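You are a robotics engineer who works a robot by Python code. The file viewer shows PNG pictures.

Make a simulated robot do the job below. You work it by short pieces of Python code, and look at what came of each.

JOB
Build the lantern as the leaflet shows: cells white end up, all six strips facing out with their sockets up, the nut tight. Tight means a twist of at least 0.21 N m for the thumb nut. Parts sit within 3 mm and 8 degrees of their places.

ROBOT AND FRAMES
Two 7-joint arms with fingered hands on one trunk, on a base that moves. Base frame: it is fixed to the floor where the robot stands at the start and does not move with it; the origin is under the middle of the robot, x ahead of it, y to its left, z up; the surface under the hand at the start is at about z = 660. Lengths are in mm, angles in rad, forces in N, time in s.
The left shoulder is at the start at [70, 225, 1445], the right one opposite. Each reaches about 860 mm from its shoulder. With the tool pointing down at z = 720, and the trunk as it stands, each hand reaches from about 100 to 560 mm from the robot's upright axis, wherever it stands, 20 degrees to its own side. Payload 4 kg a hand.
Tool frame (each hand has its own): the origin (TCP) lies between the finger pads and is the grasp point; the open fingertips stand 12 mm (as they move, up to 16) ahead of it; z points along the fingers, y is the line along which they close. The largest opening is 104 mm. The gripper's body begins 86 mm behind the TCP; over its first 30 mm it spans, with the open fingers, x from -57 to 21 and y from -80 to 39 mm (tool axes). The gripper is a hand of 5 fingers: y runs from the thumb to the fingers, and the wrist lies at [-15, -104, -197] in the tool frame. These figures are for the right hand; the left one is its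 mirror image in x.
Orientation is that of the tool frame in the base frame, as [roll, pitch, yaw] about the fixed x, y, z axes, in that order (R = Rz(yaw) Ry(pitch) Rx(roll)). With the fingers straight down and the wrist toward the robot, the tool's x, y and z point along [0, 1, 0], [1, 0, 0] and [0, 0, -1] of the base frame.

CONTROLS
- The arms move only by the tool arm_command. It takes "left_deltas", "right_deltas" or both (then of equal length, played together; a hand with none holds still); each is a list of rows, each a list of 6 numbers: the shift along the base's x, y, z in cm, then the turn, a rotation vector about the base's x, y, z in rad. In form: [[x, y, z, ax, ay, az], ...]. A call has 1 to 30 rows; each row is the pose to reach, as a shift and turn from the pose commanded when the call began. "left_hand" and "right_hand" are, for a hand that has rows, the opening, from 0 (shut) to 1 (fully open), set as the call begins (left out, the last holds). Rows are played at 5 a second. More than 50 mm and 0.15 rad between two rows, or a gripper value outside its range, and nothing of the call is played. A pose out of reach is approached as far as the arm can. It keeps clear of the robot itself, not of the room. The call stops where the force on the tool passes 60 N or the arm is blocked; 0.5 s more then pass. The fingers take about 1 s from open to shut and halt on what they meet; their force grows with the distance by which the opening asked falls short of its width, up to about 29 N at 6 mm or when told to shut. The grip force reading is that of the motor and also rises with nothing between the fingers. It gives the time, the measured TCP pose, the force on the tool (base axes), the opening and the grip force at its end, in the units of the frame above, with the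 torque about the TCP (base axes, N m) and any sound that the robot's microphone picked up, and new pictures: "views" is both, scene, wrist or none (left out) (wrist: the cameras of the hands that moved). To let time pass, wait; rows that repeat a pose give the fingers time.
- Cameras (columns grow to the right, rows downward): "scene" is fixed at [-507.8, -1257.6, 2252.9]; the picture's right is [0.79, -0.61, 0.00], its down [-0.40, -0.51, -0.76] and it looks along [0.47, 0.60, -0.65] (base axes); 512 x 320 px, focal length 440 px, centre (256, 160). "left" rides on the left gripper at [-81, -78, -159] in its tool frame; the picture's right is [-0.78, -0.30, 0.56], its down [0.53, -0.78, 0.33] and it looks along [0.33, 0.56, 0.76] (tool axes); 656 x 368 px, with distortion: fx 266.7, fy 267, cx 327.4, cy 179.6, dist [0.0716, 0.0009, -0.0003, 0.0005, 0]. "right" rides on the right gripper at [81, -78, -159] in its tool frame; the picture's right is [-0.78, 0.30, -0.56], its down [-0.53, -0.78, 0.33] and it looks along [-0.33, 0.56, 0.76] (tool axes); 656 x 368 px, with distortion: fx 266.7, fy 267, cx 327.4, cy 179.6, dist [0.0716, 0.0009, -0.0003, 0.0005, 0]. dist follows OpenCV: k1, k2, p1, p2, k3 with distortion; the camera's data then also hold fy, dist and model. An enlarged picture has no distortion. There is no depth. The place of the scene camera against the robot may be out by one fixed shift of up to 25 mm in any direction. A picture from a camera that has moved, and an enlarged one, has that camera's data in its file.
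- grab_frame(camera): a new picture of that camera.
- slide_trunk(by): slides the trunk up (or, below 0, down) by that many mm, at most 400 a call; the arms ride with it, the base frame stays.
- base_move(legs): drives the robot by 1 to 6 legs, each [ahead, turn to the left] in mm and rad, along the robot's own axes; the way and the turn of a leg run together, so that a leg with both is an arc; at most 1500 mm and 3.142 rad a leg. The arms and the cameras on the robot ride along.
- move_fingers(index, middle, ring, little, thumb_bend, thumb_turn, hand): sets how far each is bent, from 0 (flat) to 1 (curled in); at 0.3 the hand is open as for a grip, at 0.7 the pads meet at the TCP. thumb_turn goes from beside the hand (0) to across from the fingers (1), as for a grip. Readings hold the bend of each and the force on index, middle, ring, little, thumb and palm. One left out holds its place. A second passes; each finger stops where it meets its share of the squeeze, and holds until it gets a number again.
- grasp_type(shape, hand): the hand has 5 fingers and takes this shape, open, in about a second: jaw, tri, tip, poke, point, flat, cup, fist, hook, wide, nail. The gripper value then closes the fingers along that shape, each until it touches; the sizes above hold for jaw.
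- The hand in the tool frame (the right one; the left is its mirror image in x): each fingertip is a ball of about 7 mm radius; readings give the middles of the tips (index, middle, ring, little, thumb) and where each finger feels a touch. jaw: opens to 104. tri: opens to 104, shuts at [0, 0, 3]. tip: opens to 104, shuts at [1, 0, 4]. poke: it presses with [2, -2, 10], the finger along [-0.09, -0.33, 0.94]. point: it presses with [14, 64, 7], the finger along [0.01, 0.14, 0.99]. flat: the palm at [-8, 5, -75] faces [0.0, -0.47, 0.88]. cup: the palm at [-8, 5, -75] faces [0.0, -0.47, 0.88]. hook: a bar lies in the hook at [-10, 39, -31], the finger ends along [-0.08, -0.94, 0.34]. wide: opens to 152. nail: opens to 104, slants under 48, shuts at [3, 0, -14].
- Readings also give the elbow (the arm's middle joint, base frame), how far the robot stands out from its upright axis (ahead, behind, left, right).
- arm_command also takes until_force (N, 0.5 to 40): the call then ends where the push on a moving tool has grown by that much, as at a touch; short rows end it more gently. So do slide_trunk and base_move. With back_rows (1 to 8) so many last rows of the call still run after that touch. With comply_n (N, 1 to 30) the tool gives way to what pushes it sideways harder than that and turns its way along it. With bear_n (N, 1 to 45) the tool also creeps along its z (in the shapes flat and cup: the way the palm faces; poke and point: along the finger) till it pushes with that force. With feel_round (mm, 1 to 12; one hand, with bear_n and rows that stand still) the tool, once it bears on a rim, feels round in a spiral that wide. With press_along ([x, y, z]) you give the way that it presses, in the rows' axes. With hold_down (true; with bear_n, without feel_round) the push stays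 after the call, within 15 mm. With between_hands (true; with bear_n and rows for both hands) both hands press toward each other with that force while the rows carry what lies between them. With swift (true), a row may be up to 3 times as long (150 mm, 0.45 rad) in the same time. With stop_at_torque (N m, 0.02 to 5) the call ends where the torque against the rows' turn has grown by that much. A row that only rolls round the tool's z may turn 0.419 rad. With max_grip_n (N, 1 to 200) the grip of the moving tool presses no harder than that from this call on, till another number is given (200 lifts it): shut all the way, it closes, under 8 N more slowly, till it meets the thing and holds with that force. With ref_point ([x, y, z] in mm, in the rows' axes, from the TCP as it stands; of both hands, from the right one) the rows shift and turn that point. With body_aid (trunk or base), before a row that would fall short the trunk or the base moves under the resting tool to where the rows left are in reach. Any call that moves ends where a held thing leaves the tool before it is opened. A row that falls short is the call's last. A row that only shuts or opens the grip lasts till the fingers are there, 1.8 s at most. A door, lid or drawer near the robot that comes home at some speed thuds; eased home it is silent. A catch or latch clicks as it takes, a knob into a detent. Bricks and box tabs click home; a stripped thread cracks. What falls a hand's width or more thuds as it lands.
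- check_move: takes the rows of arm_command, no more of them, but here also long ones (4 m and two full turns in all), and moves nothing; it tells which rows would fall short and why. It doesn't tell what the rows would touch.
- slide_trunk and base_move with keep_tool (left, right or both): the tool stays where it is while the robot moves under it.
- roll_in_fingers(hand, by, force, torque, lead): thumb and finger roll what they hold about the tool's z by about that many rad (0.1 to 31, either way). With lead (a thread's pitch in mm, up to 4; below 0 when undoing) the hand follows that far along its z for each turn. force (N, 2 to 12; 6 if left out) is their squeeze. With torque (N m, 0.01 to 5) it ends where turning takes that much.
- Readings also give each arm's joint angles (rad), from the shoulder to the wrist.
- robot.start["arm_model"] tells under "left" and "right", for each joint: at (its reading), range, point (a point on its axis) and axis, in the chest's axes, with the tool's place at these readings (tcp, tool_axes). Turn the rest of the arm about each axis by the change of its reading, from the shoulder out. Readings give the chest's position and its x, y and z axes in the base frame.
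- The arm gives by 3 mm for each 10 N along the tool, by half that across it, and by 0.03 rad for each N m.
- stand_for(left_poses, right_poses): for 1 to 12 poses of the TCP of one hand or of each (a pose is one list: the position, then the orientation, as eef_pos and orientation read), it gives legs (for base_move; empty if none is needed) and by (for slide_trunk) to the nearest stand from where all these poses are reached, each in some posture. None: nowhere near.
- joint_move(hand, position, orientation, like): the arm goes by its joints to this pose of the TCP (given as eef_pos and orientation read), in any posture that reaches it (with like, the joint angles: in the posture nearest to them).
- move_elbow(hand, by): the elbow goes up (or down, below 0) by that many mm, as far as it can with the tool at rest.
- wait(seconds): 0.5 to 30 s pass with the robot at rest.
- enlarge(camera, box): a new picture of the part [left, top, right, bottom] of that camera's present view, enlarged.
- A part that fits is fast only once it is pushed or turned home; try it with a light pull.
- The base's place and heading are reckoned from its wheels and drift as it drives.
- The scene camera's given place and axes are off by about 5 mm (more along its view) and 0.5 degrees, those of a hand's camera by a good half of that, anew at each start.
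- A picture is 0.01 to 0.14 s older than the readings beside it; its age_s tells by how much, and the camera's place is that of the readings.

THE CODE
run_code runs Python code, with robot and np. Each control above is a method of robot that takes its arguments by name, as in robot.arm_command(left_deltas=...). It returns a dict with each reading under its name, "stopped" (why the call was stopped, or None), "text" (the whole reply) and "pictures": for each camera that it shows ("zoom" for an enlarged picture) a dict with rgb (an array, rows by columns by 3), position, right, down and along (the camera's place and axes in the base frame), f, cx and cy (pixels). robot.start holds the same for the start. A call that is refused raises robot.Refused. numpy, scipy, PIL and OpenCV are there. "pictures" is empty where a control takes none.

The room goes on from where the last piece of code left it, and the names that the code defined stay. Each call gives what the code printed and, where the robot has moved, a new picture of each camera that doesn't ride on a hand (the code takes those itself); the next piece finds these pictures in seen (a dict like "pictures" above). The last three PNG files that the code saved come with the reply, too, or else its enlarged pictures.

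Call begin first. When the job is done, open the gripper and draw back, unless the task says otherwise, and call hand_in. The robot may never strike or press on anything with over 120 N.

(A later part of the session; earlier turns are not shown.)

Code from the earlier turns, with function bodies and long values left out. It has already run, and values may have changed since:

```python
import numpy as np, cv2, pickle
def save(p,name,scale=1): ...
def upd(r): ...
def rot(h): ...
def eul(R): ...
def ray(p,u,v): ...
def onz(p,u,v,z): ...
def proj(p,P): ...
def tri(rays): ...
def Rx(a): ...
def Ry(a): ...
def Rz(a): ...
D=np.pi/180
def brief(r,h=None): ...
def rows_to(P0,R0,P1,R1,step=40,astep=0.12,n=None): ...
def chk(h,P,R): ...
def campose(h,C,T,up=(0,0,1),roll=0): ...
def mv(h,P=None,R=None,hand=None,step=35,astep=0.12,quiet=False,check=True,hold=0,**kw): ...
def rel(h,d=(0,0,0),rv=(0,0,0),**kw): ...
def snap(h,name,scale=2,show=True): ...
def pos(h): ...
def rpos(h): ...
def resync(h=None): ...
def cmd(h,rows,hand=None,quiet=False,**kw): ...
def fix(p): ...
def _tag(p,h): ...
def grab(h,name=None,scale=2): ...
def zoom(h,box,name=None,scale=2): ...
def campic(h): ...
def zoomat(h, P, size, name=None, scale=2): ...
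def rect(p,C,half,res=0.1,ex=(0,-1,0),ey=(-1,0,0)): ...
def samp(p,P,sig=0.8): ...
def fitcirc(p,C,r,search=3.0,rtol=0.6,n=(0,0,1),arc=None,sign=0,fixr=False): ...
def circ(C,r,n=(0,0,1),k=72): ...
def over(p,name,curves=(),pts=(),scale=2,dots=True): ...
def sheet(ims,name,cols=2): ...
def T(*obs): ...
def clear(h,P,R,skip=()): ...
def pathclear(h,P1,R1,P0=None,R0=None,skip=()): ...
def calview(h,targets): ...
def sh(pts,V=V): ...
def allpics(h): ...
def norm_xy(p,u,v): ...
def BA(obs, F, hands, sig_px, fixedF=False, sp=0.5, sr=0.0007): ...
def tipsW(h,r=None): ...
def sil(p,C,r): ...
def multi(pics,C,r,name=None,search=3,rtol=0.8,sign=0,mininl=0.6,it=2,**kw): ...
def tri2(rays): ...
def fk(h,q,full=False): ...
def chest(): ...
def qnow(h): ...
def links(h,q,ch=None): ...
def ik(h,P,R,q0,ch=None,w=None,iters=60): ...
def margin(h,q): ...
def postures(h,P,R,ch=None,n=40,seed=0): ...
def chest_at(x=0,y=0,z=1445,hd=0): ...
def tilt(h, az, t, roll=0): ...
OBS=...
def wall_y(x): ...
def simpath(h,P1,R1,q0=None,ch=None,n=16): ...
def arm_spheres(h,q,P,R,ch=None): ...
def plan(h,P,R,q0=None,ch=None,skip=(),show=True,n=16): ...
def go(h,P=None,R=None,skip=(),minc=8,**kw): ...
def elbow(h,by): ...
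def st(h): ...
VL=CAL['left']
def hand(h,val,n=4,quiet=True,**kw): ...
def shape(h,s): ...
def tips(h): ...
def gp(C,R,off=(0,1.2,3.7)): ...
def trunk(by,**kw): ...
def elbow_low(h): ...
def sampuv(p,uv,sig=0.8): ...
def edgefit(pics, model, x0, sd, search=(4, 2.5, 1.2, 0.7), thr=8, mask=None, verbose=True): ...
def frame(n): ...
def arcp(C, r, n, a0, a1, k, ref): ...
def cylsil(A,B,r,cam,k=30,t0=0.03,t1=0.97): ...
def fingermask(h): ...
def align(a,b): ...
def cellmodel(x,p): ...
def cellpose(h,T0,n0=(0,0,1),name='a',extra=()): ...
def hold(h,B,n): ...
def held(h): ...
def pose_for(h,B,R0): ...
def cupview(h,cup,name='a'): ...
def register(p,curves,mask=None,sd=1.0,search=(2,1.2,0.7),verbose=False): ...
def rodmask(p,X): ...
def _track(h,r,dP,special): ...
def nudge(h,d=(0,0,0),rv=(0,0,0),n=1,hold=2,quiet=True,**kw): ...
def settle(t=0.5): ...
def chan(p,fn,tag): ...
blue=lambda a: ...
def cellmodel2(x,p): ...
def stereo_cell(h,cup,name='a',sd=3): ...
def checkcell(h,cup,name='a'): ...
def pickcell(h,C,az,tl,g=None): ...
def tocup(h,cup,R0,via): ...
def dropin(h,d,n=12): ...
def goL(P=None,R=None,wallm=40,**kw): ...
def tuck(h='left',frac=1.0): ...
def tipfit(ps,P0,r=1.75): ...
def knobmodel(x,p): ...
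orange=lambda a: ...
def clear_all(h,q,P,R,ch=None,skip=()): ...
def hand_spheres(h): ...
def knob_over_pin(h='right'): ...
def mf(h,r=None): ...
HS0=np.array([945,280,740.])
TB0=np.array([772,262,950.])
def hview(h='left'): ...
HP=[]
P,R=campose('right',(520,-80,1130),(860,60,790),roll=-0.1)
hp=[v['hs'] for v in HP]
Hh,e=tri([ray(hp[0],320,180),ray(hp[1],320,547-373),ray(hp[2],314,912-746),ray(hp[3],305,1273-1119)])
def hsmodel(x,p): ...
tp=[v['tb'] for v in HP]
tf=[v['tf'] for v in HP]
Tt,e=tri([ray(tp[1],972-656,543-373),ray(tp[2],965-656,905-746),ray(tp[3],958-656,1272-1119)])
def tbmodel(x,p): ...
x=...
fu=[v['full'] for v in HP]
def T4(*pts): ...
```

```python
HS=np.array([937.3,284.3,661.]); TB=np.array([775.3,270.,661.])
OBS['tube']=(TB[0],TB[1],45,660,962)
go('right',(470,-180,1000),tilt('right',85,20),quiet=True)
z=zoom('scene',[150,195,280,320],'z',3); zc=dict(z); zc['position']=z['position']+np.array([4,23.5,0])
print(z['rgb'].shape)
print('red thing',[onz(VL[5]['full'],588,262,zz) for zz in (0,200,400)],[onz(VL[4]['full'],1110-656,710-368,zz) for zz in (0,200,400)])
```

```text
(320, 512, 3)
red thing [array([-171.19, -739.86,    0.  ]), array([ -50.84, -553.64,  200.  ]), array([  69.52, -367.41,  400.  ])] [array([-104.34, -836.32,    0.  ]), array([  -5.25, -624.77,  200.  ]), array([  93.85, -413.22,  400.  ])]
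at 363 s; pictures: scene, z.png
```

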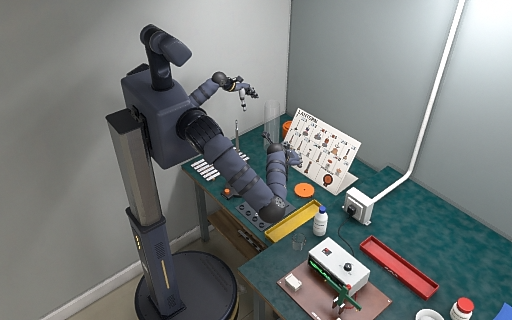

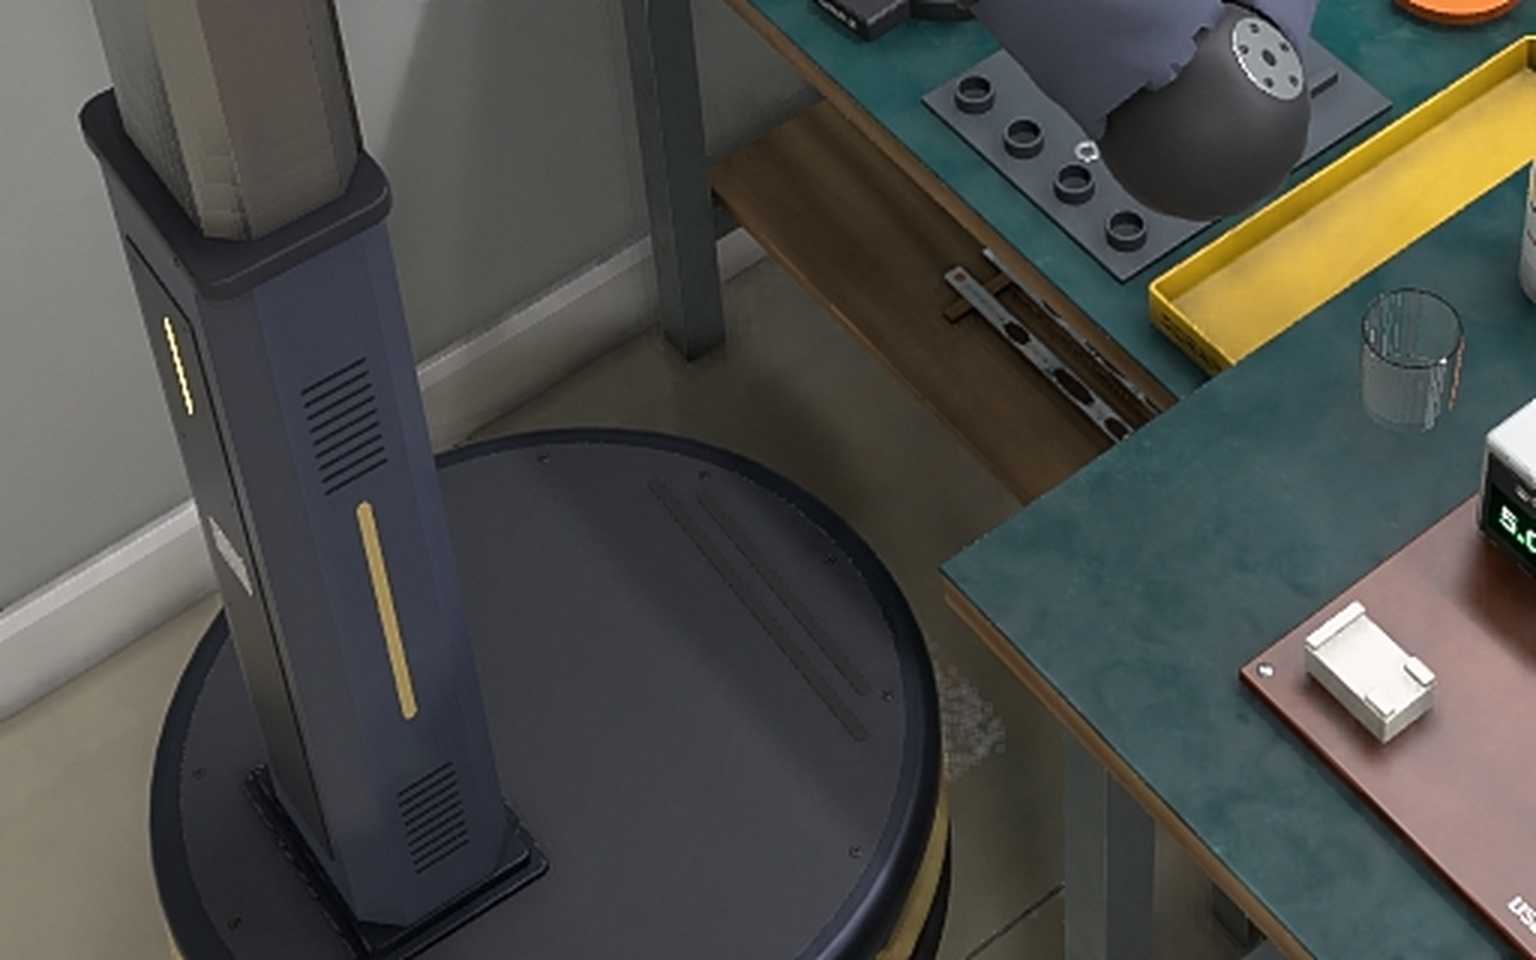

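```python
print('leg foot corners',onz(zc,690/3,362/3,0),onz(zc,725/3,342/3,0),onz(zc,660/3,335/3,0))
for zz in (180,210,240,270): print(zz,'shelf',onz(zc,710/3,185/3,zz),onz(zc,1030/3,500/3,zz))
for zz in (150,200,250): print(zz,'base top centre',onz(zc,545/3,790/3,zz),onz(zc,938/3,760/3,zz))
print('bench2 corner',onz(zc,940/3,568/3,737),'leg',[onz(zc,1108/3,860/3,zz) for zz in (500,550,600)])
LEAF=(np.array([746,181,662.]),np.array([793,-236,662.]),np.array([942,-221,927.]))
src=open('lib7.py').read()
src=src[src.index('def clear_all'):src.index('def plan')].replace("a=np.array([745,176,662.]);b=np.array([793,-236,662.]);c=np.array([957,-222,905.]);","a,b,c=LEAF;").replace("    return out\n","    return {k:v for k,v in out.items() if k not in skip}\n")
exec(src); open('lib14.py','w').write(src)
def wall_y(x): return 464+0.022*x
for zt in (1300,1240):
    ch=chest_at(z=zt); q=qnow('left'); print('trunk',zt)
    for P,az in [((775,270,1010),-100),((775,270,948),-100),((775,270,975),-100),((690,135,975),-130),((690,135,948),-130)]:
        q,_,_=plan('left',P,tilt('left',az,0),q,ch,skip=('tube',))
```

```text
leg foot corners [350.46 401.01   0.  ] [385.5  400.83   0.  ] [346.13 441.06   0.  ]
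180 shelf [394.41 414.07 180.  ] [411.43   5.   180.  ]
210 shelf [381.41 390.22 210.  ] [398.18 -12.93 210.  ]
240 shelf [368.41 366.37 240.  ] [384.94 -30.87 240.  ]
270 shelf [355.42 342.52 270.  ] [371.69 -48.8  270.  ]
150 base top centre [  7.06  35.28 150.  ] [ 238.41 -114.74  150.  ]
200 base top centre [ -5.09   5.1  200.  ] [ 220.76 -141.36  200.  ]
250 base top centre [-17.23 -25.08 250.  ] [ 203.11 -167.97  250.  ]
bench2 corner [ 100.73 -333.55  737.  ] leg [array([ 153.52, -413.7 ,  500.  ]), array([ 134.77, -437.1 ,  550.  ]), array([ 116.02, -460.5 ,  600.  ])]
trunk 1300
plan left [ 775  270 1010] q [ 1.11  0.25 -0.36  0.68  0.55 -1.1  -0.17] elb [ 366.  301. 1174.] err 0.000 marg 0.64 {'wall': 69}
plan left [775 270 948] q [ 1.09  0.22 -0.36  0.51  0.56 -0.93 -0.24] elb [ 365.  289. 1166.] err 0.000 marg 0.48 {}
plan left [775 270 975] q [ 1.09  0.24 -0.36  0.6   0.55 -1.01 -0.2 ] elb [ 364.  295. 1167.] err 0.000 marg 0.48 {}
plan left [690 135 975] q [ 0.86  0.22 -0.43  1.11  0.74 -1.26 -0.42] elb [ 327.  288. 1102.] err 0.000 marg 0.57 {}
plan left [690 135 948] q [ 0.83  0.21 -0.43  1.07  0.74 -1.21 -0.45] elb [ 322.  285. 1095.] err 0.000 marg 0.61 {}
trunk 1240
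plan left [ 775  270 1010] q [ 1.18  0.27 -0.36  0.74  0.54 -1.22 -0.14] elb [ 373.  305. 1135.] err 0.000 marg 0.67 {'wall': 67}
plan left [775 270 948] q [ 1.11  0.25 -0.36  0.67  0.54 -1.09 -0.17] elb [ 366.  300. 1113.] err 0.000 marg 0.64 {}
plan left [775 270 975] q [ 1.13  0.26 -0.36  0.71  0.54 -1.15 -0.15] elb [ 368.  303. 1122.] err 0.000 marg 0.64 {}
plan left [690 135 975] q [ 0.93  0.23 -0.41  1.18  0.74 -1.39 -0.36] elb [ 340.  291. 1062.] err 0.000 marg 0.62 {}
plan left [690 135 948] q [ 0.89  0.22 -0.42  1.16  0.74 -1.34 -0.39] elb [ 334.  290. 1052.] err 0.000 marg 0.62 {}
at 363 s; pictures: none, as the robot has not moved
```

```python
shape('left','tri'); hand('left',1); tips('left')
goL((690,260,1100),tilt('left',-100,0),quiet=True)
trunk(-75)
Rt=tilt('left',-100,0)
goL((775,270,990),Rt); settle()
def tubetop(h,T,name='a',size=150):
    p=zoomat(h,T,size); k=np.array([0,0,1.])
    md=lambda x,p:[arcp(x[:3],44,k,0,355,90,p['position']),arcp(x[:3],x[3],k,0,355,90,p['position'])]
    x=edgefit([p],md,[*T,41],[3,3,1,0.7],search=(3,1.5,1,0.7),thr=4,mask=fingermask(h)); over(p,name,md(x,p)); return x
x=tubetop('left',(775.3,270,961))
```

```text
gap 96.3 tips [[-9.1, 58.5, 2.6], [9.1, 59.1, 4.1], [24.5, -6.9, -54.9], [35.8, -8.3, -60.9], [0.3, -59.5, 1.3]] F [0.1, 0.1, 0.1, 0.0, 0.0, 0.0] bend [0.3, 0.3, 0.95, 0.96, 0.35, 0.97]
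left pos [ 690.3  261.2 1025. ] rpy [179.7   0.1  80.2] F [0.8, -0.4, -0.9] T [0.0, -0.01, 0.01] gap 96.3 ff [0.0, 0.0, 0.0, 0.0, 0.1, 0.0]
right pos [ 471.5 -181.8  922.9] rpy [179.9 -20.3  84.9] F [0.1, -0.1, -0.2] T [-0.02, -0.03, 0.0] gap 96.8 ff [0.1, 0.1, 0.1, 0.0, 0.0, 0.0]
   chest [0.4, -0.2, 1300.4] [-795.0, 145.0]
left pos [775.5 270.6 990.5] rpy [-179.6    0.1   79.8] F [0.3, 0.6, 0.0] T [0.03, -0.01, 0.0] gap 96.3 ff [0.0, 0.0, 0.0, 0.0, 0.1, 0.1]
    elbow [363.9, 299.9, 1173.5] pred [ 365.  299. 1169.] q [ 1.1   0.25 -0.37  0.63  0.56 -1.05 -0.2 ] {'tube': 19}
   edgefit [775.94 271.   959.13  40.62] inl [56, 54]
at 372 s; pictures: scene, a.png
```

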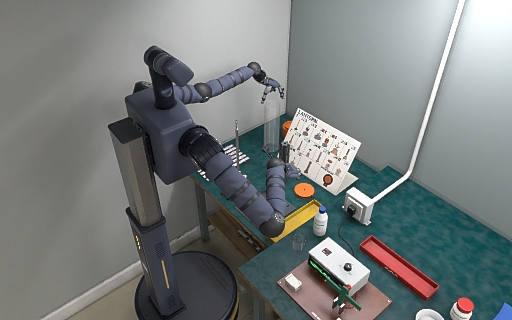

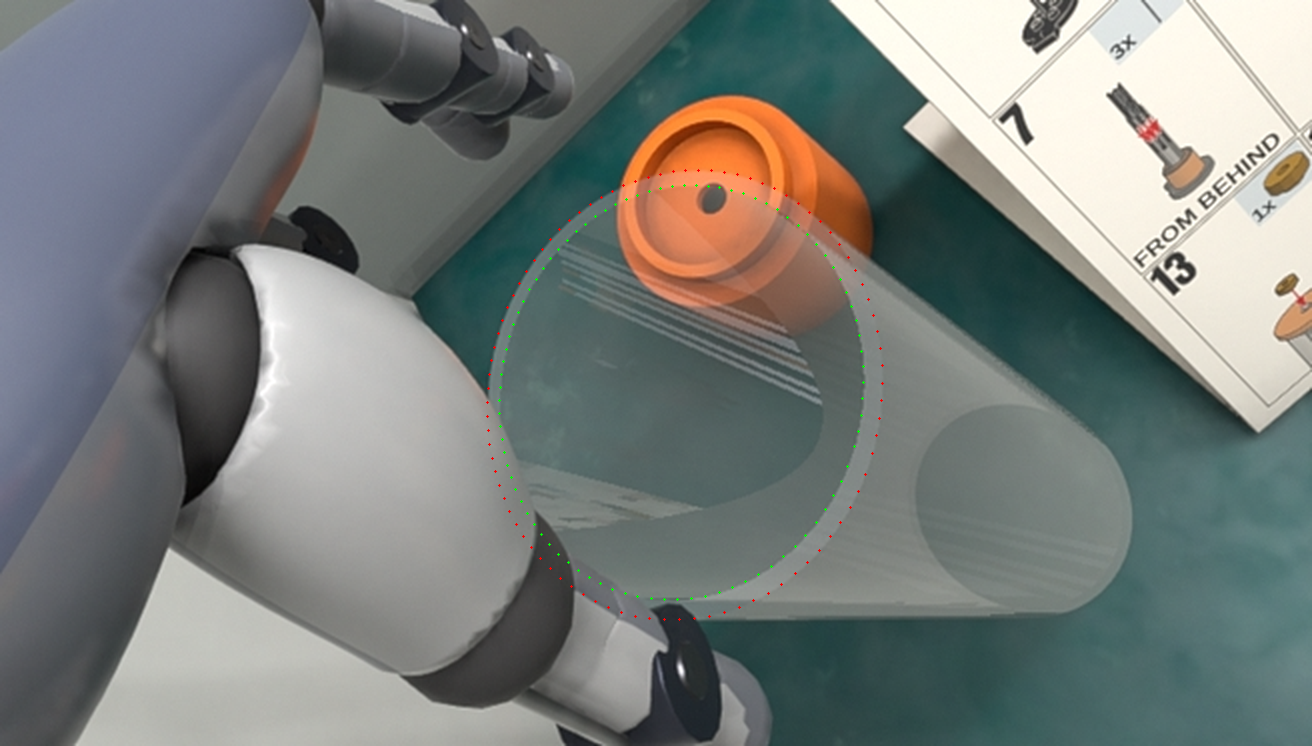

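```python
r=go('left',gp([x[0],x[1],941],Rt,(0,0,3.5)),Rt,step=10,until_force=2.5,skip=('tube',)); tips('left')
if not r['stopped']:
    hand('left',0,n=8,max_grip_n=12); tips('left'); F0=mf('left')
    r=nudge('left',(0,0,20),n=5,hold=4); print('force',mf('left'),F0); tips('left')
grab('left','a'); zoom('scene',[245,80,315,170],'z',2)
```

```text
left pos [775.4 271.2 943.5] rpy [-179.9   -0.1   79.8] F [-0.4, 0.5, -0.3] T [-0.01, -0.01, -0.02] gap 96.3 ff [0.0, 0.0, 0.0, 0.0, 0.0, 0.0]
    elbow [365.5, 290.4, 1167.5] pred [ 365.  289. 1168.] q [ 1.09  0.21 -0.36  0.48  0.57 -0.92 -0.26] {}
   gap 96.3 tips [[-9.1, 58.5, 2.6], [9.1, 59.1, 4.1], [24.5, -6.9, -54.9], [35.8, -8.3, -60.9], [0.3, -59.5, 1.3]] F [0.0, 0.0, 0.0, 0.0, 0.0, 0.0] bend [0.3, 0.3, 0.95, 0.96, 0.35, 0.97]
   gap 84.7 tips [[-7.9, 50.0, 4.8], [9.2, 47.1, 4.3], [25.5, -5.9, -63.7], [37.0, -6.3, -69.3], [0.3, -48.2, 3.4]] F [4.2, 7.6, 0.1, 0.0, 11.9, 0.1] bend [0.36, 0.4, 1.0, 1.0, 0.38, 0.98]
force [-0.13 -0.32 -2.59] [-0.01  0.23  0.46]
   gap 82.8 tips [[-8.8, 51.2, 5.2], [9.2, 47.1, 4.3], [25.5, -5.3, -66.2], [37.1, -6.0, -71.3], [0.3, -48.2, 3.4]] F [4.0, 7.3, 0.0, 0.1, 11.4, 0.0] bend [0.35, 0.4, 1.0, 1.0, 0.4, 0.98]
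at 382 s; pictures: scene, a.png, z.png
```

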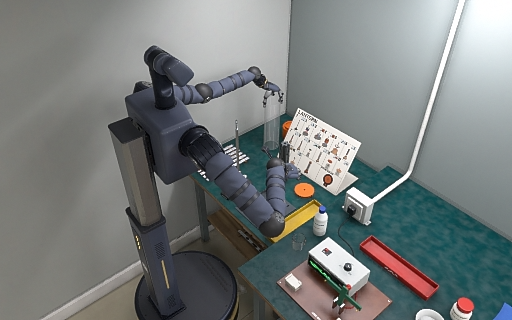

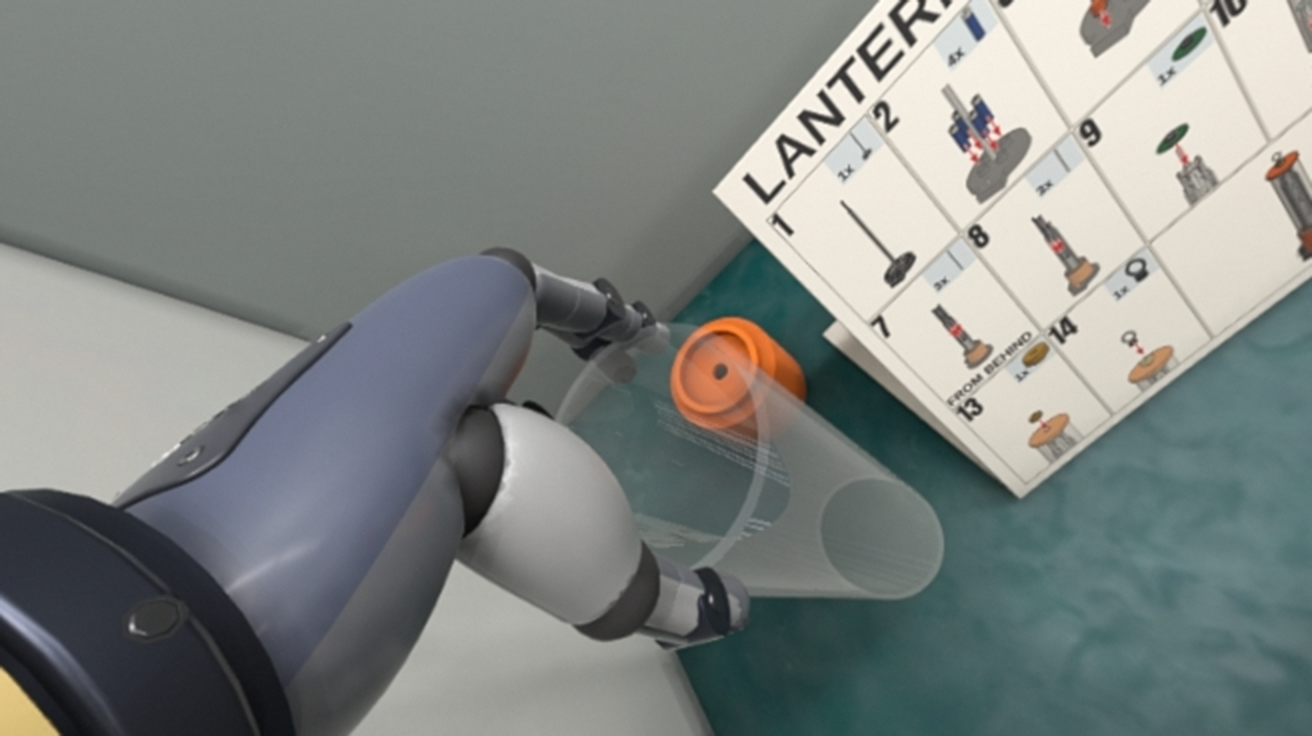

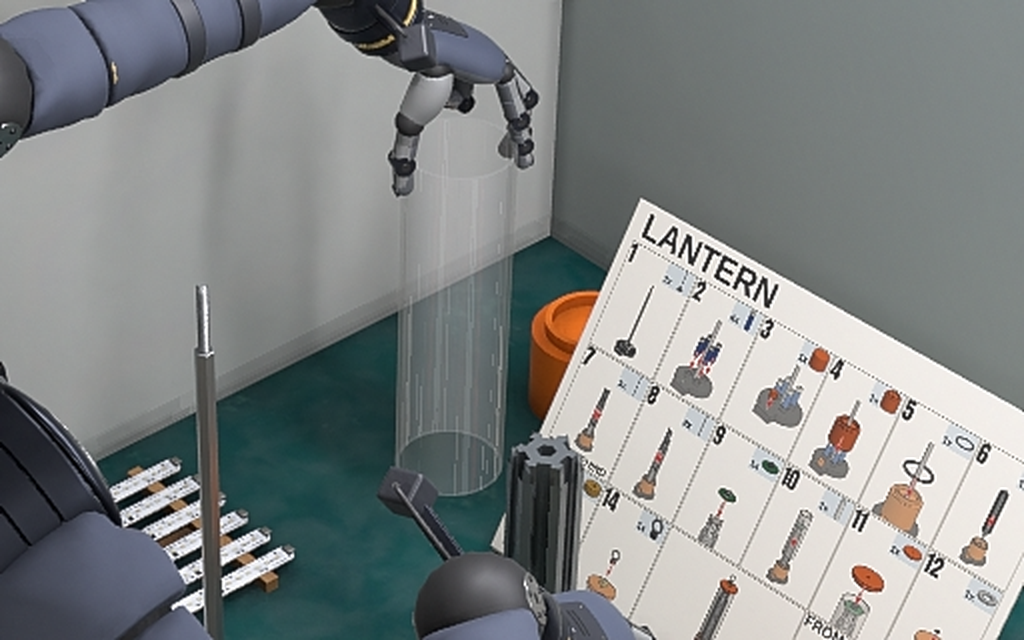

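```python
def tubemodel(x,p):
    T=x[:3]; n=np.array([x[3]/300,x[4]/300,1]); n/=np.linalg.norm(n); B=T-300*n; cam=p['position']
    return [arcp(T,44,n,0,355,70,cam),arcp(T,40.6,n,0,355,70,cam),arcp(B,44,n,-85,85,60,cam)]+cylsil(B,T,44,cam,k=60)
def tubepose(h,T0,n0=(0,0,1),name='a',extra=(),sd=(3,3,1,8,8)):
    T0=np.array(T0,float); n0=np.array(n0,float)
    ps=[zoomat(h,T0-n0*60,190),zoomat(h,T0-300*n0,170)]+list(extra)
    x=edgefit(ps,tubemodel,[*T0,*(300*n0[:2])],sd,search=(7,4,2,1.2,0.8),thr=4,mask=fingermask(h))
    sheet([over(p,None,tubemodel(x,p),scale=1.5) for p in ps],name); n=np.array([x[3]/300,x[4]/300,1]); n/=np.linalg.norm(n); return x[:3],n
T0=np.array([x[0],x[1],979.5]); hold('left',T0-[0,0,300],(0,0,1))
goL(pos('left')+[-85,-20,5],tilt('left',-112,0),skip=('tube',),step=15,quiet=True)
goL((682,137,pos('left')[2]),tilt('left',-130,0),skip=('tube',),step=15); settle(1)
B,n=held('left'); T1,n1=tubepose('left',B+300*n,n); print(T1,n1[:2]/D,T1-300*n1)
```

```text
left pos [681.8 137.8 970. ] rpy [-179.8   -0.3   50.1] F [-0.7, 0.2, -3.1] T [0.0, -0.04, 0.03] gap 85.4 ff [4.3, 6.9, 0.0, 0.1, 11.6, 0.0]
    elbow [319.6, 295.8, 1097.0] pred [ 319.  295. 1096.] q [ 0.83  0.24 -0.44  1.16  0.74 -1.26 -0.4 ] {}
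   edgefit [682.81 136.42 982.96   3.13  -0.99] inl [22, 22, 26, 27, 10, 9, 9, 47, 11, 39]
[682.81 136.42 982.96] [ 0.6  -0.19] [679.68 137.41 682.98]
at 389 s; pictures: scene, a.png
```

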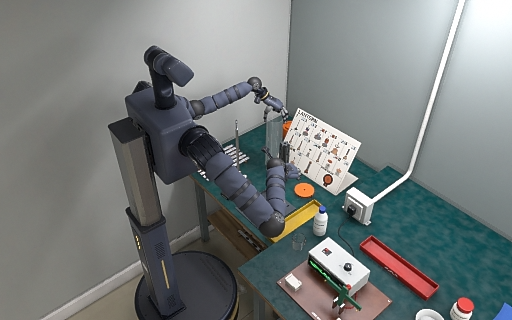

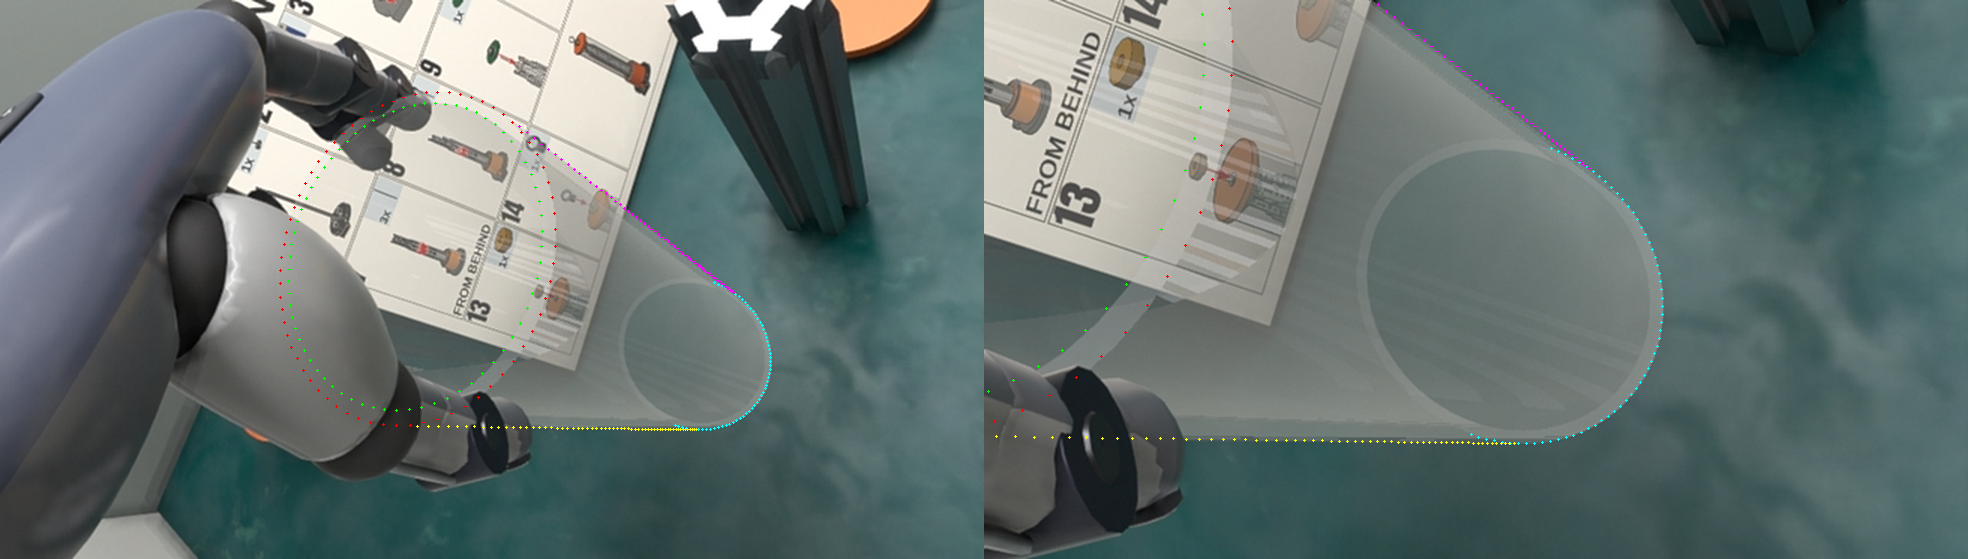

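```python
nudge('left',(0,0,-14),n=2,hold=1); z0=pos('left')[2]
r=cmd('left',[[0,0,-0.12*k,0,0,0] for k in range(1,16)],until_force=3.0); print('went',z0-pos('left')[2])
settle(0.6); print(mf('left'))
if r['stopped']:
    hand('left',1,n=6); tips('left')
    go('left',pos('left')+[0,0,50],step=12,skip=('tube',),quiet=True); settle()
    x=tubetop('left',(681,137,960)); TB=np.array([x[0],x[1],661]); OBS['tube']=(TB[0],TB[1],45,660,962)
```

```text
left pos [682.7 136.5 945.6] rpy [-179.9   -0.3   50.1] F [0.8, -0.9, -0.4] T [-0.02, -0.01, -0.03] gap 84.7 ff [4.0, 7.5, 0.0, 0.0, 11.5, 0.0]
   STOPPED: stopped in row 11 (left hand): the force on the tool changed by as much as was asked; the commanded pose now lies on the row's line, as far along as the tool got
went 9.288333333333298
[-0.11 -0.24 -1.45]
   gap 101.5 tips [[-8.9, 57.4, 3.5], [9.1, 57.7, 4.0], [25.4, -7.2, -55.1], [35.6, -8.5, -61.8], [0.5, -58.4, 2.3]] F [0.1, 0.0, 0.0, 0.1, 0.1, 0.0] bend [0.31, 0.3, 0.95, 0.96, 0.3, 0.97]
   edgefit [681.28 138.5  960.07  40.58] inl [13, 20]
at 401 s; pictures: scene, a.png
```

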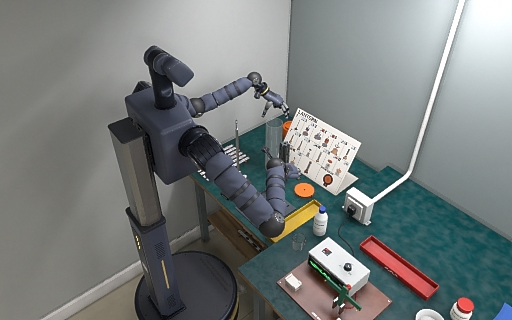

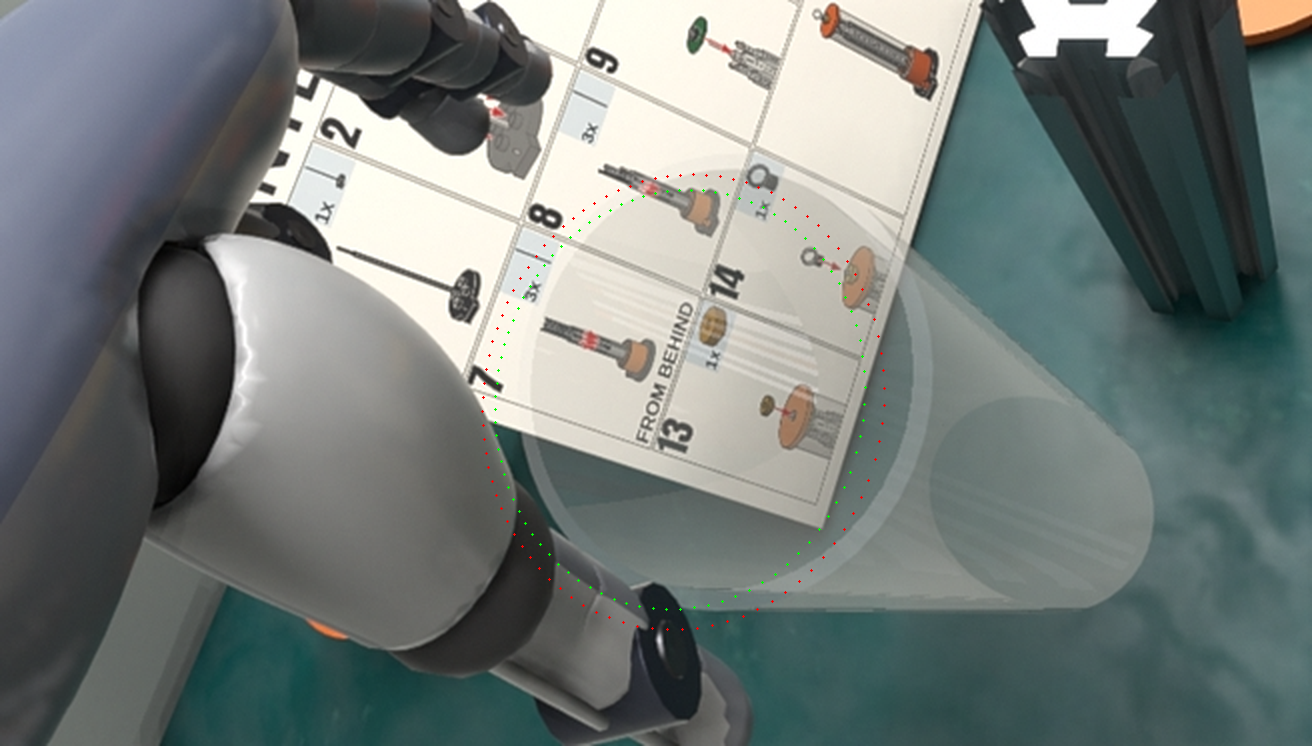

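```python
settle(2)
T1,n1=tubepose('left',(678,129,960),(0,0,1),sd=(6,6,1,8,8)); print(T1,n1[:2]/D,T1-300*n1)
```

```text
edgefit [678.58 132.44 959.81   3.22   0.52] inl [18, 13, 31, 10, 9, 9, 5, 39, 24, 30]
[678.58 132.44 959.81] [0.62 0.1 ] [675.35 131.91 659.83]
at 405 s; pictures: scene, a.png
```

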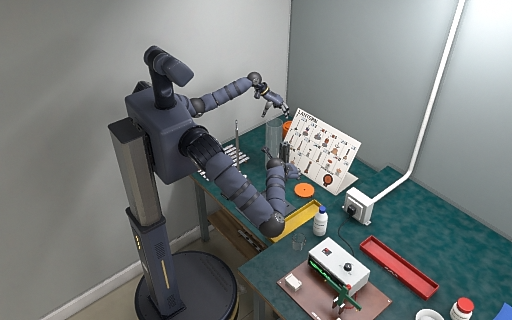

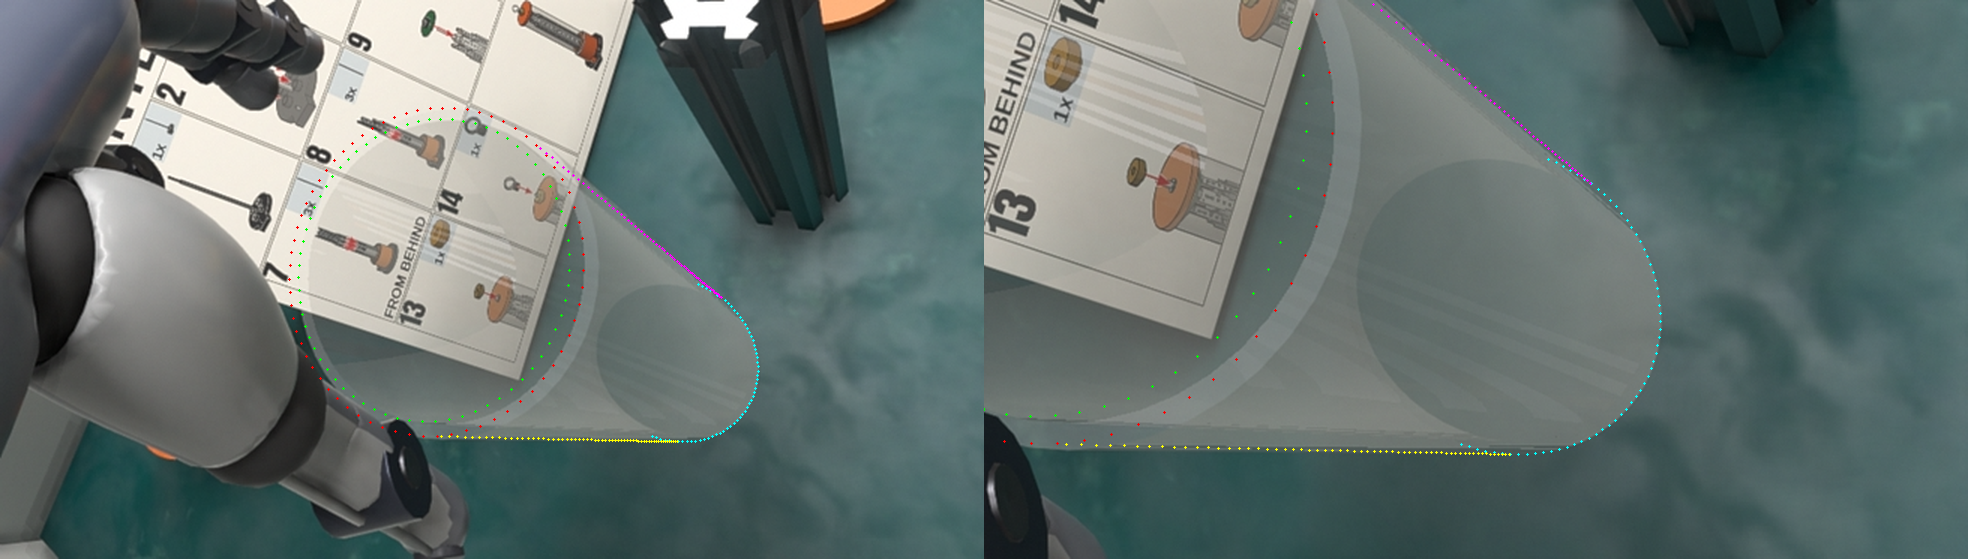

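```python
TB=np.array([675.5,131.5,661]); OBS['tube']=(TB[0],TB[1],45,660,962); OBS['core']=(650,20,30,660,918)
goL((700,250,1060),tilt('left',-90,20),quiet=True)
shape('left','wide'); hand('left',0.88); tips('left')
def simchest(h,q,P,R,ch0,ch1,n=10,skip=(),show=True):
    out={}; err=0
    for t in np.linspace(0,1,n+1):
        ch=chest_at(*(np.array(ch0)+(np.array(ch1)-np.array(ch0))*t)); q,e=ik(h,P,R,q,ch); err=max(err,e)
        for k,v in clear_all(h,q,np.array(P,float),R,ch,skip).items(): out[k]=min(out.get(k,1e9),round(v))
    if show: print('chest',ch1,h,'q',q,'elb',links(h,q,ch)[1].round(),'err %.3f'%err,{k:v for k,v in out.items() if v<70})
    return q
Rh=tilt('left',-25,60); Pw=np.array([740,300,1000.])
q,_,_=plan('left',Pw,Rh)
A=(0,0,1300,0); B_=(85,0,1300,0); C_=(85,0,1300,-18*D); D_=(85,0,1120,-18*D)
q=simchest('left',q,Pw,Rh,A,B_); q=simchest('left',q,Pw,Rh,B_,C_)
q,_,_=plan('left',(830,315,900),Rh,q,chest_at(*C_))
q=simchest('left',q,(830,315,900),Rh,C_,D_); ch=chest_at(*D_)
for P in [(925,300,800),(944,281,790),(944,281,715),(944,281,790),(925,300,810),(830,315,900)]: q,_,_=plan('left',P,Rh,q,ch)
```

```text
gap 133.6 tips [[-6.4, 73.3, -6.2], [11.0, 73.6, -5.1], [26.0, 74.1, -8.3], [43.3, 71.3, -30.1], [-0.4, -72.9, -5.9]] F [0.1, 0.0, 0.0, 0.1, 0.1, 0.1] bend [0.22, 0.22, 0.2, 0.11, 0.0, 1.0]
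plan left [ 740.  300. 1000.] q [ 0.48 -0.09  0.29  1.41 -0.22 -0.69  1.24] elb [ 241.  201. 1019.] err 0.000 marg 0.31 {'tube': 66, 'wall': 65}
chest (85, 0, 1300, 0) left q [ 0.25 -0.11  0.28  1.76 -0.14 -0.8   1.19] elb [253. 193. 986.] err 0.000 {'rod': 69, 'tube': 67}
chest (85, 0, 1300, -0.3141592653589793) left q [ 0.04  0.03  0.59  1.96 -0.01 -0.85  1.24] elb [256. 202. 972.] err 0.000 {'rod': 69, 'tube': 67}
plan left [830 315 900] q [ 0.24  0.12  0.58  1.37 -0.04 -0.47  1.25] elb [325. 212. 987.] err 0.000 marg 0.43 {'rod': 60, 'tube': 66}
chest (85, 0, 1120, -0.3141592653589793) left q [ 0.37  0.19  0.55  1.77 -0.04 -1.02  1.23] elb [369. 221. 826.] err 0.000 {'rod': 50, 'cells': 45}
plan left [925 300 800] q [ 0.55  0.2   0.52  1.16 -0.17 -0.57  1.3 ] elb [419. 208. 856.] err 0.000 marg 0.59 {'rod': 21, 'tube': 40, 'cells': 41, 'leaf': 42}
plan left [944 281 790] q [ 0.63  0.18  0.53  1.03 -0.27 -0.5   1.34] elb [435. 194. 868.] err 0.000 marg 0.58 {'rod': 7, 'tube': 19, 'cells': 51, 'leaf': 55}
plan left [944 281 715] q [ 0.66  0.18  0.62  0.73 -0.41 -0.23  1.41] elb [444. 195. 877.] err 0.000 marg 0.58 {'rod': 7, 'tube': 18, 'cells': 57, 'table': 22, 'leaf': 36}
plan left [944 281 790] q [ 0.62  0.18  0.53  1.03 -0.27 -0.5   1.34] elb [435. 195. 868.] err 0.000 marg 0.58 {'rod': 8, 'tube': 18, 'cells': 57, 'table': 22, 'leaf': 36}
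plan left [925 300 810] q [ 0.56  0.2   0.51  1.18 -0.17 -0.6   1.29] elb [420. 208. 856.] err 0.000 marg 0.58 {'rod': 8, 'tube': 19, 'cells': 52, 'leaf': 55}
plan left [830 315 900] q [ 0.37  0.19  0.55  1.77 -0.04 -1.02  1.23] elb [369. 221. 826.] err 0.000 marg 0.59 {'rod': 21, 'tube': 40, 'cells': 42, 'leaf': 41}
at 412 s; pictures: scene
```

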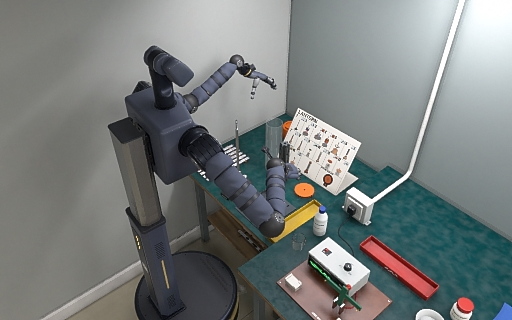

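```python
Rh=tilt('left',-30,60)
goL(Pw,Rh); st('left'); print(elbow_low('left'))
go('right',(480,-140,1150),tilt('right',75,45)); st('right'); print(elbow_low('right'))
```

```text
left pos [739.4 299.7 999.2] rpy [-179.    59.9  150.9] F [-0.4, 0.1, -0.9] T [0.03, -0.03, -0.04] gap 133.2 ff [0.1, 0.0, 0.0, 0.1, 0.1, 0.0]
    elbow [232.9, 277.0, 1017.3] pred [ 238.  221. 1017.] q [ 0.45  0.16  0.03  1.4  -0.05 -0.72  1.43] {}
    left q [ 0.45  0.16  0.03  1.4  -0.05 -0.72  1.43] elbow [232.9, 277.0, 1017.3] out [785.0, 270.0, 401.0, 564.0] chest [-0.7, 0.5, 1300.9]
(array([ 233.37,  251.76, 1015.35]), array([ 229.89,  278.39, 1017.08]))
right pos [ 480.7 -139.4 1149.8] rpy [-180.   -44.7   75.1] F [-0.5, -0.3, -0.2] T [0.0, 0.01, 0.02] gap 96.8 ff [0.0, 0.0, 0.1, 0.0, 0.1, 0.1]
    elbow [187.1, -493.3, 1147.7] pred [ 186. -494. 1151.] q [ 0.56  0.98 -0.5   2.38  0.82 -1.18  1.57] {}
    right q [ 0.56  0.98 -0.5   2.38  0.82 -1.18  1.57] elbow [187.1, -493.3, 1147.7] out [785.0, 270.0, 401.0, 572.0] chest [-0.6, 1.0, 1301.4]
(array([ 204.39, -240.53, 1000.2 ]), array([ 186.13, -493.1 , 1148.84]))
at 418 s; pictures: scene
```

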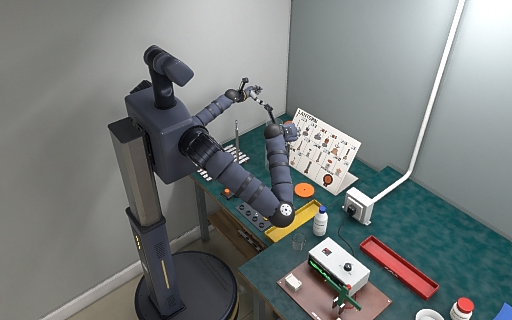

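```python
elbow('left',8)
def simall():
    q=qnow('left')
    q=simchest('left',q,Pw,Rh,A,B_); q=simchest('left',q,Pw,Rh,B_,C_)
    q,_,_=plan('left',(830,315,900),Rh,q,chest_at(*C_))
    q=simchest('left',q,(830,315,900),Rh,C_,D_); ch=chest_at(*D_)
    for P in [(925,300,800),(944,281,790),(944,281,715)]: q,_,_=plan('left',P,Rh,q,ch)
    qr=qnow('right'); c,A_=chest_at(*D_); p,r=fk('right',qr); print(clear_all('right',qr,c+A_@p,A_@r,(c,A_)))
simall()
```

```text
left q [ 0.46  0.23 -0.06  1.4  -0.05 -0.72  1.55] elbow [228.7, 298.6, 1021.1] out [785.0, 270.0, 402.0, 571.0] chest [0.7, 0.5, 1302.3]
chest (85, 0, 1300, 0) left q [ 0.2   0.27 -0.01  1.75 -0.04 -0.82  1.56] elb [237. 312. 992.] err 0.000 {'tube': 69}
chest (85, 0, 1300, -0.3141592653589793) left q [-0.15  0.39  0.38  1.95  0.04 -0.81  1.65] elb [236. 327. 999.] err 0.000 {'tube': 69}
plan left [830 315 900] q [ 0.12  0.39  0.28  1.35 -0.02 -0.45  1.64] elb [ 313.  300. 1002.] err 0.000 marg 0.57 {'tube': 67, 'wall': 68}
chest (85, 0, 1120, -0.3141592653589793) left q [ 0.18  0.58  0.29  1.75  0.16 -0.96  1.61] elb [344. 347. 855.] err 0.000 {'wall': 57}
plan left [925 300 800] q [ 0.46  0.47  0.14  1.14  0.01 -0.56  1.6 ] elb [408. 292. 867.] err 0.000 marg 0.76 {'wall': 57, 'leaf': 45}
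plan left [944 281 790] q [ 0.54  0.43  0.13  1.02 -0.06 -0.51  1.62] elb [427. 271. 874.] err 0.000 marg 0.83 {'tube': 52, 'leaf': 59}
plan left [944 281 715] q [ 0.6   0.36  0.19  0.72 -0.21 -0.25  1.67] elb [438. 249. 877.] err 0.000 marg 0.68 {'rod': 56, 'tube': 46, 'table': 22, 'leaf': 46}
{'rod': 343.4872157345932, 'core': 299.96959190686414, 'tube': 388.21194183075045, 'bottle': 49.294915550290845, 'glass': 162.77051242977663, 'base': 398.604355504068, 'cells': 376.3240456582508, 'table': 279.32140923549787, 'bench2': 161.51545459602528, 'wall': 713.8329819581401, 'leaf': 361.8800225912861}
at 421 s; pictures: scene
```

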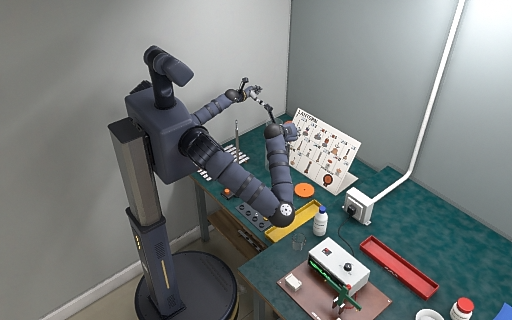

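```python
def drive(legs,**kw):
    r=upd(robot.base_move(legs=legs,**kw)); resync(); brief(r); print('   base',r['robot x, y, heading'],'chest',r['chest position'],'elbows',r['left_elbow'],r['right_elbow'],r['stands out'])
    for k in r:
        if 'heard' in k: print(k,r[k])
    return r
r=drive([[85,0]],keep_tool='left')
if not r['stopped'] and r['left_elbow'][1]<350:
    r=drive([[0,-18*D]],keep_tool='left')
```

```text
left pos [ 739.4  299.  1001.1] rpy [-179.3   59.8  150.7] F [0.9, 0.0, 0.7] T [-0.02, 0.02, -0.02] gap 133.2 ff [0.0, 0.0, 0.1, 0.1, 0.0, 0.0]
right pos [ 566.6 -140.5 1149.2] rpy [-179.9  -44.6   75.2] F [0.0, -0.4, -0.6] T [-0.01, 0.03, 0.01] gap 96.8 ff [0.1, 0.0, 0.1, 0.0, 0.1, 0.0]
   base [85.3, -1.0, -0.001] chest [85.4, -1.5, 1302.1] elbows [235.6, 310.5, 994.2] [271.9, -495.0, 1149.3] [701.0, 270.0, 401.0, 571.0]
left pos [ 737.4  303.8 1000.8] rpy [-179.3   59.8  150.7] F [0.4, 0.0, 0.1] T [0.01, 0.02, -0.01] gap 133.2 ff [0.0, 0.0, 0.1, 0.0, 0.0, 0.0]
right pos [ 499.9 -279.  1149.5] rpy [-179.8  -44.7   57.6] F [1.2, -0.4, 0.0] T [0.01, -0.03, 0.0] gap 96.8 ff [0.1, 0.0, 0.0, 0.1, 0.0, 0.1]
   base [83.1, -1.6, -0.311] chest [83.4, -1.0, 1301.2] elbows [232.7, 327.5, 999.6] [113.7, -529.1, 1145.0] [552.0, 270.0, 582.0, 571.0]
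at 429 s; pictures: scene
```

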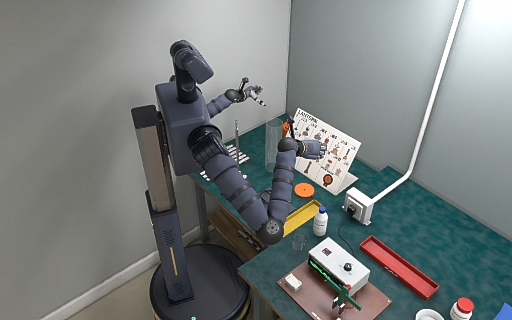

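```python
OBS['housing']=(HS[0],HS[1],51,660,745)
go('left',(830,315,900),Rh)
trunk(-180,keep_tool='left'); st('left'); st('right')
settle()
def hsmodel2(x,p):
    B=x[:3]; n=np.array([x[3]*D,x[4]*D,1]); n/=np.linalg.norm(n); cam=p['position']; G=HG
    return [arcp(B+n*G['zs'],G['R'],n,-120,120,70,cam),arcp(B+n*G['zl'],G['ro'],n,0,355,70,cam),arcp(B+n*G['zl'],G['ri'],n,0,355,70,cam),arcp(B+n*G['zs'],G['rh'],n,0,350,30,cam),arcp(B,G['R'],n,-80,80,40,cam),arcp(B+n*G['zs'],G['ro'],n,-70,70,30,cam)]+cylsil(B,B+n*G['zs'],G['R'],cam)
HG=dict(zs=72,zl=83,R=50.1,ro=39.6,ri=34.4,rh=7.5)
p=zoomat('left',HS+[0,0,45],150)
x=edgefit([p],hsmodel2,[*HS,0,0],[5,5,1,0.01,0.01],search=(7,4,2,1),mask=fingermask('left')); over(p,'a',hsmodel2(x,p)); grab('left','b')
```

```text
left pos [832.6 315.2 898. ] rpy [-180.   60.  150.] F [-0.2, 0.5, 0.0] T [0.02, -0.01, -0.01] gap 133.2 ff [0.0, 0.1, 0.1, 0.1, 0.0, 0.0]
    elbow [316.3, 292.9, 1004.1] pred [ 314.  297. 1003.] q [ 0.14  0.38  0.29  1.33 -0.   -0.44  1.58] {}
left pos [831.5 317.2 900.6] rpy [-180.   60.  150.] F [0.4, 0.7, 0.5] T [-0.03, 0.01, -0.04] gap 133.2 ff [0.1, 0.0, 0.0, 0.0, 0.0, 0.0]
right pos [ 499.4 -279.   969. ] rpy [-179.8  -44.9   57.6] F [0.4, 0.0, 0.6] T [0.01, -0.04, -0.02] gap 96.8 ff [0.0, 0.0, 0.0, 0.1, 0.1, 0.0]
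   chest [84.4, -0.7, 1122.5] [-617.0, 323.0]
    left q [ 0.2   0.56  0.29  1.74  0.16 -0.96  1.58] elbow [344.1, 339.0, 856.0] out [639.0, 270.0, 623.0, 571.0] chest [84.4, -0.7, 1122.5]
    right q [ 0.56  0.97 -0.49  2.38  0.82 -1.18  1.57] elbow [112.5, -527.4, 969.2] out [639.0, 270.0, 623.0, 571.0] chest [84.4, -0.7, 1122.5]
   edgefit [934.61 288.81 658.5    0.     0.  ] inl [22, 32, 23, 29, 0, 1, 2, 0]
at 438 s; pictures: scene, a.png, b.png
```

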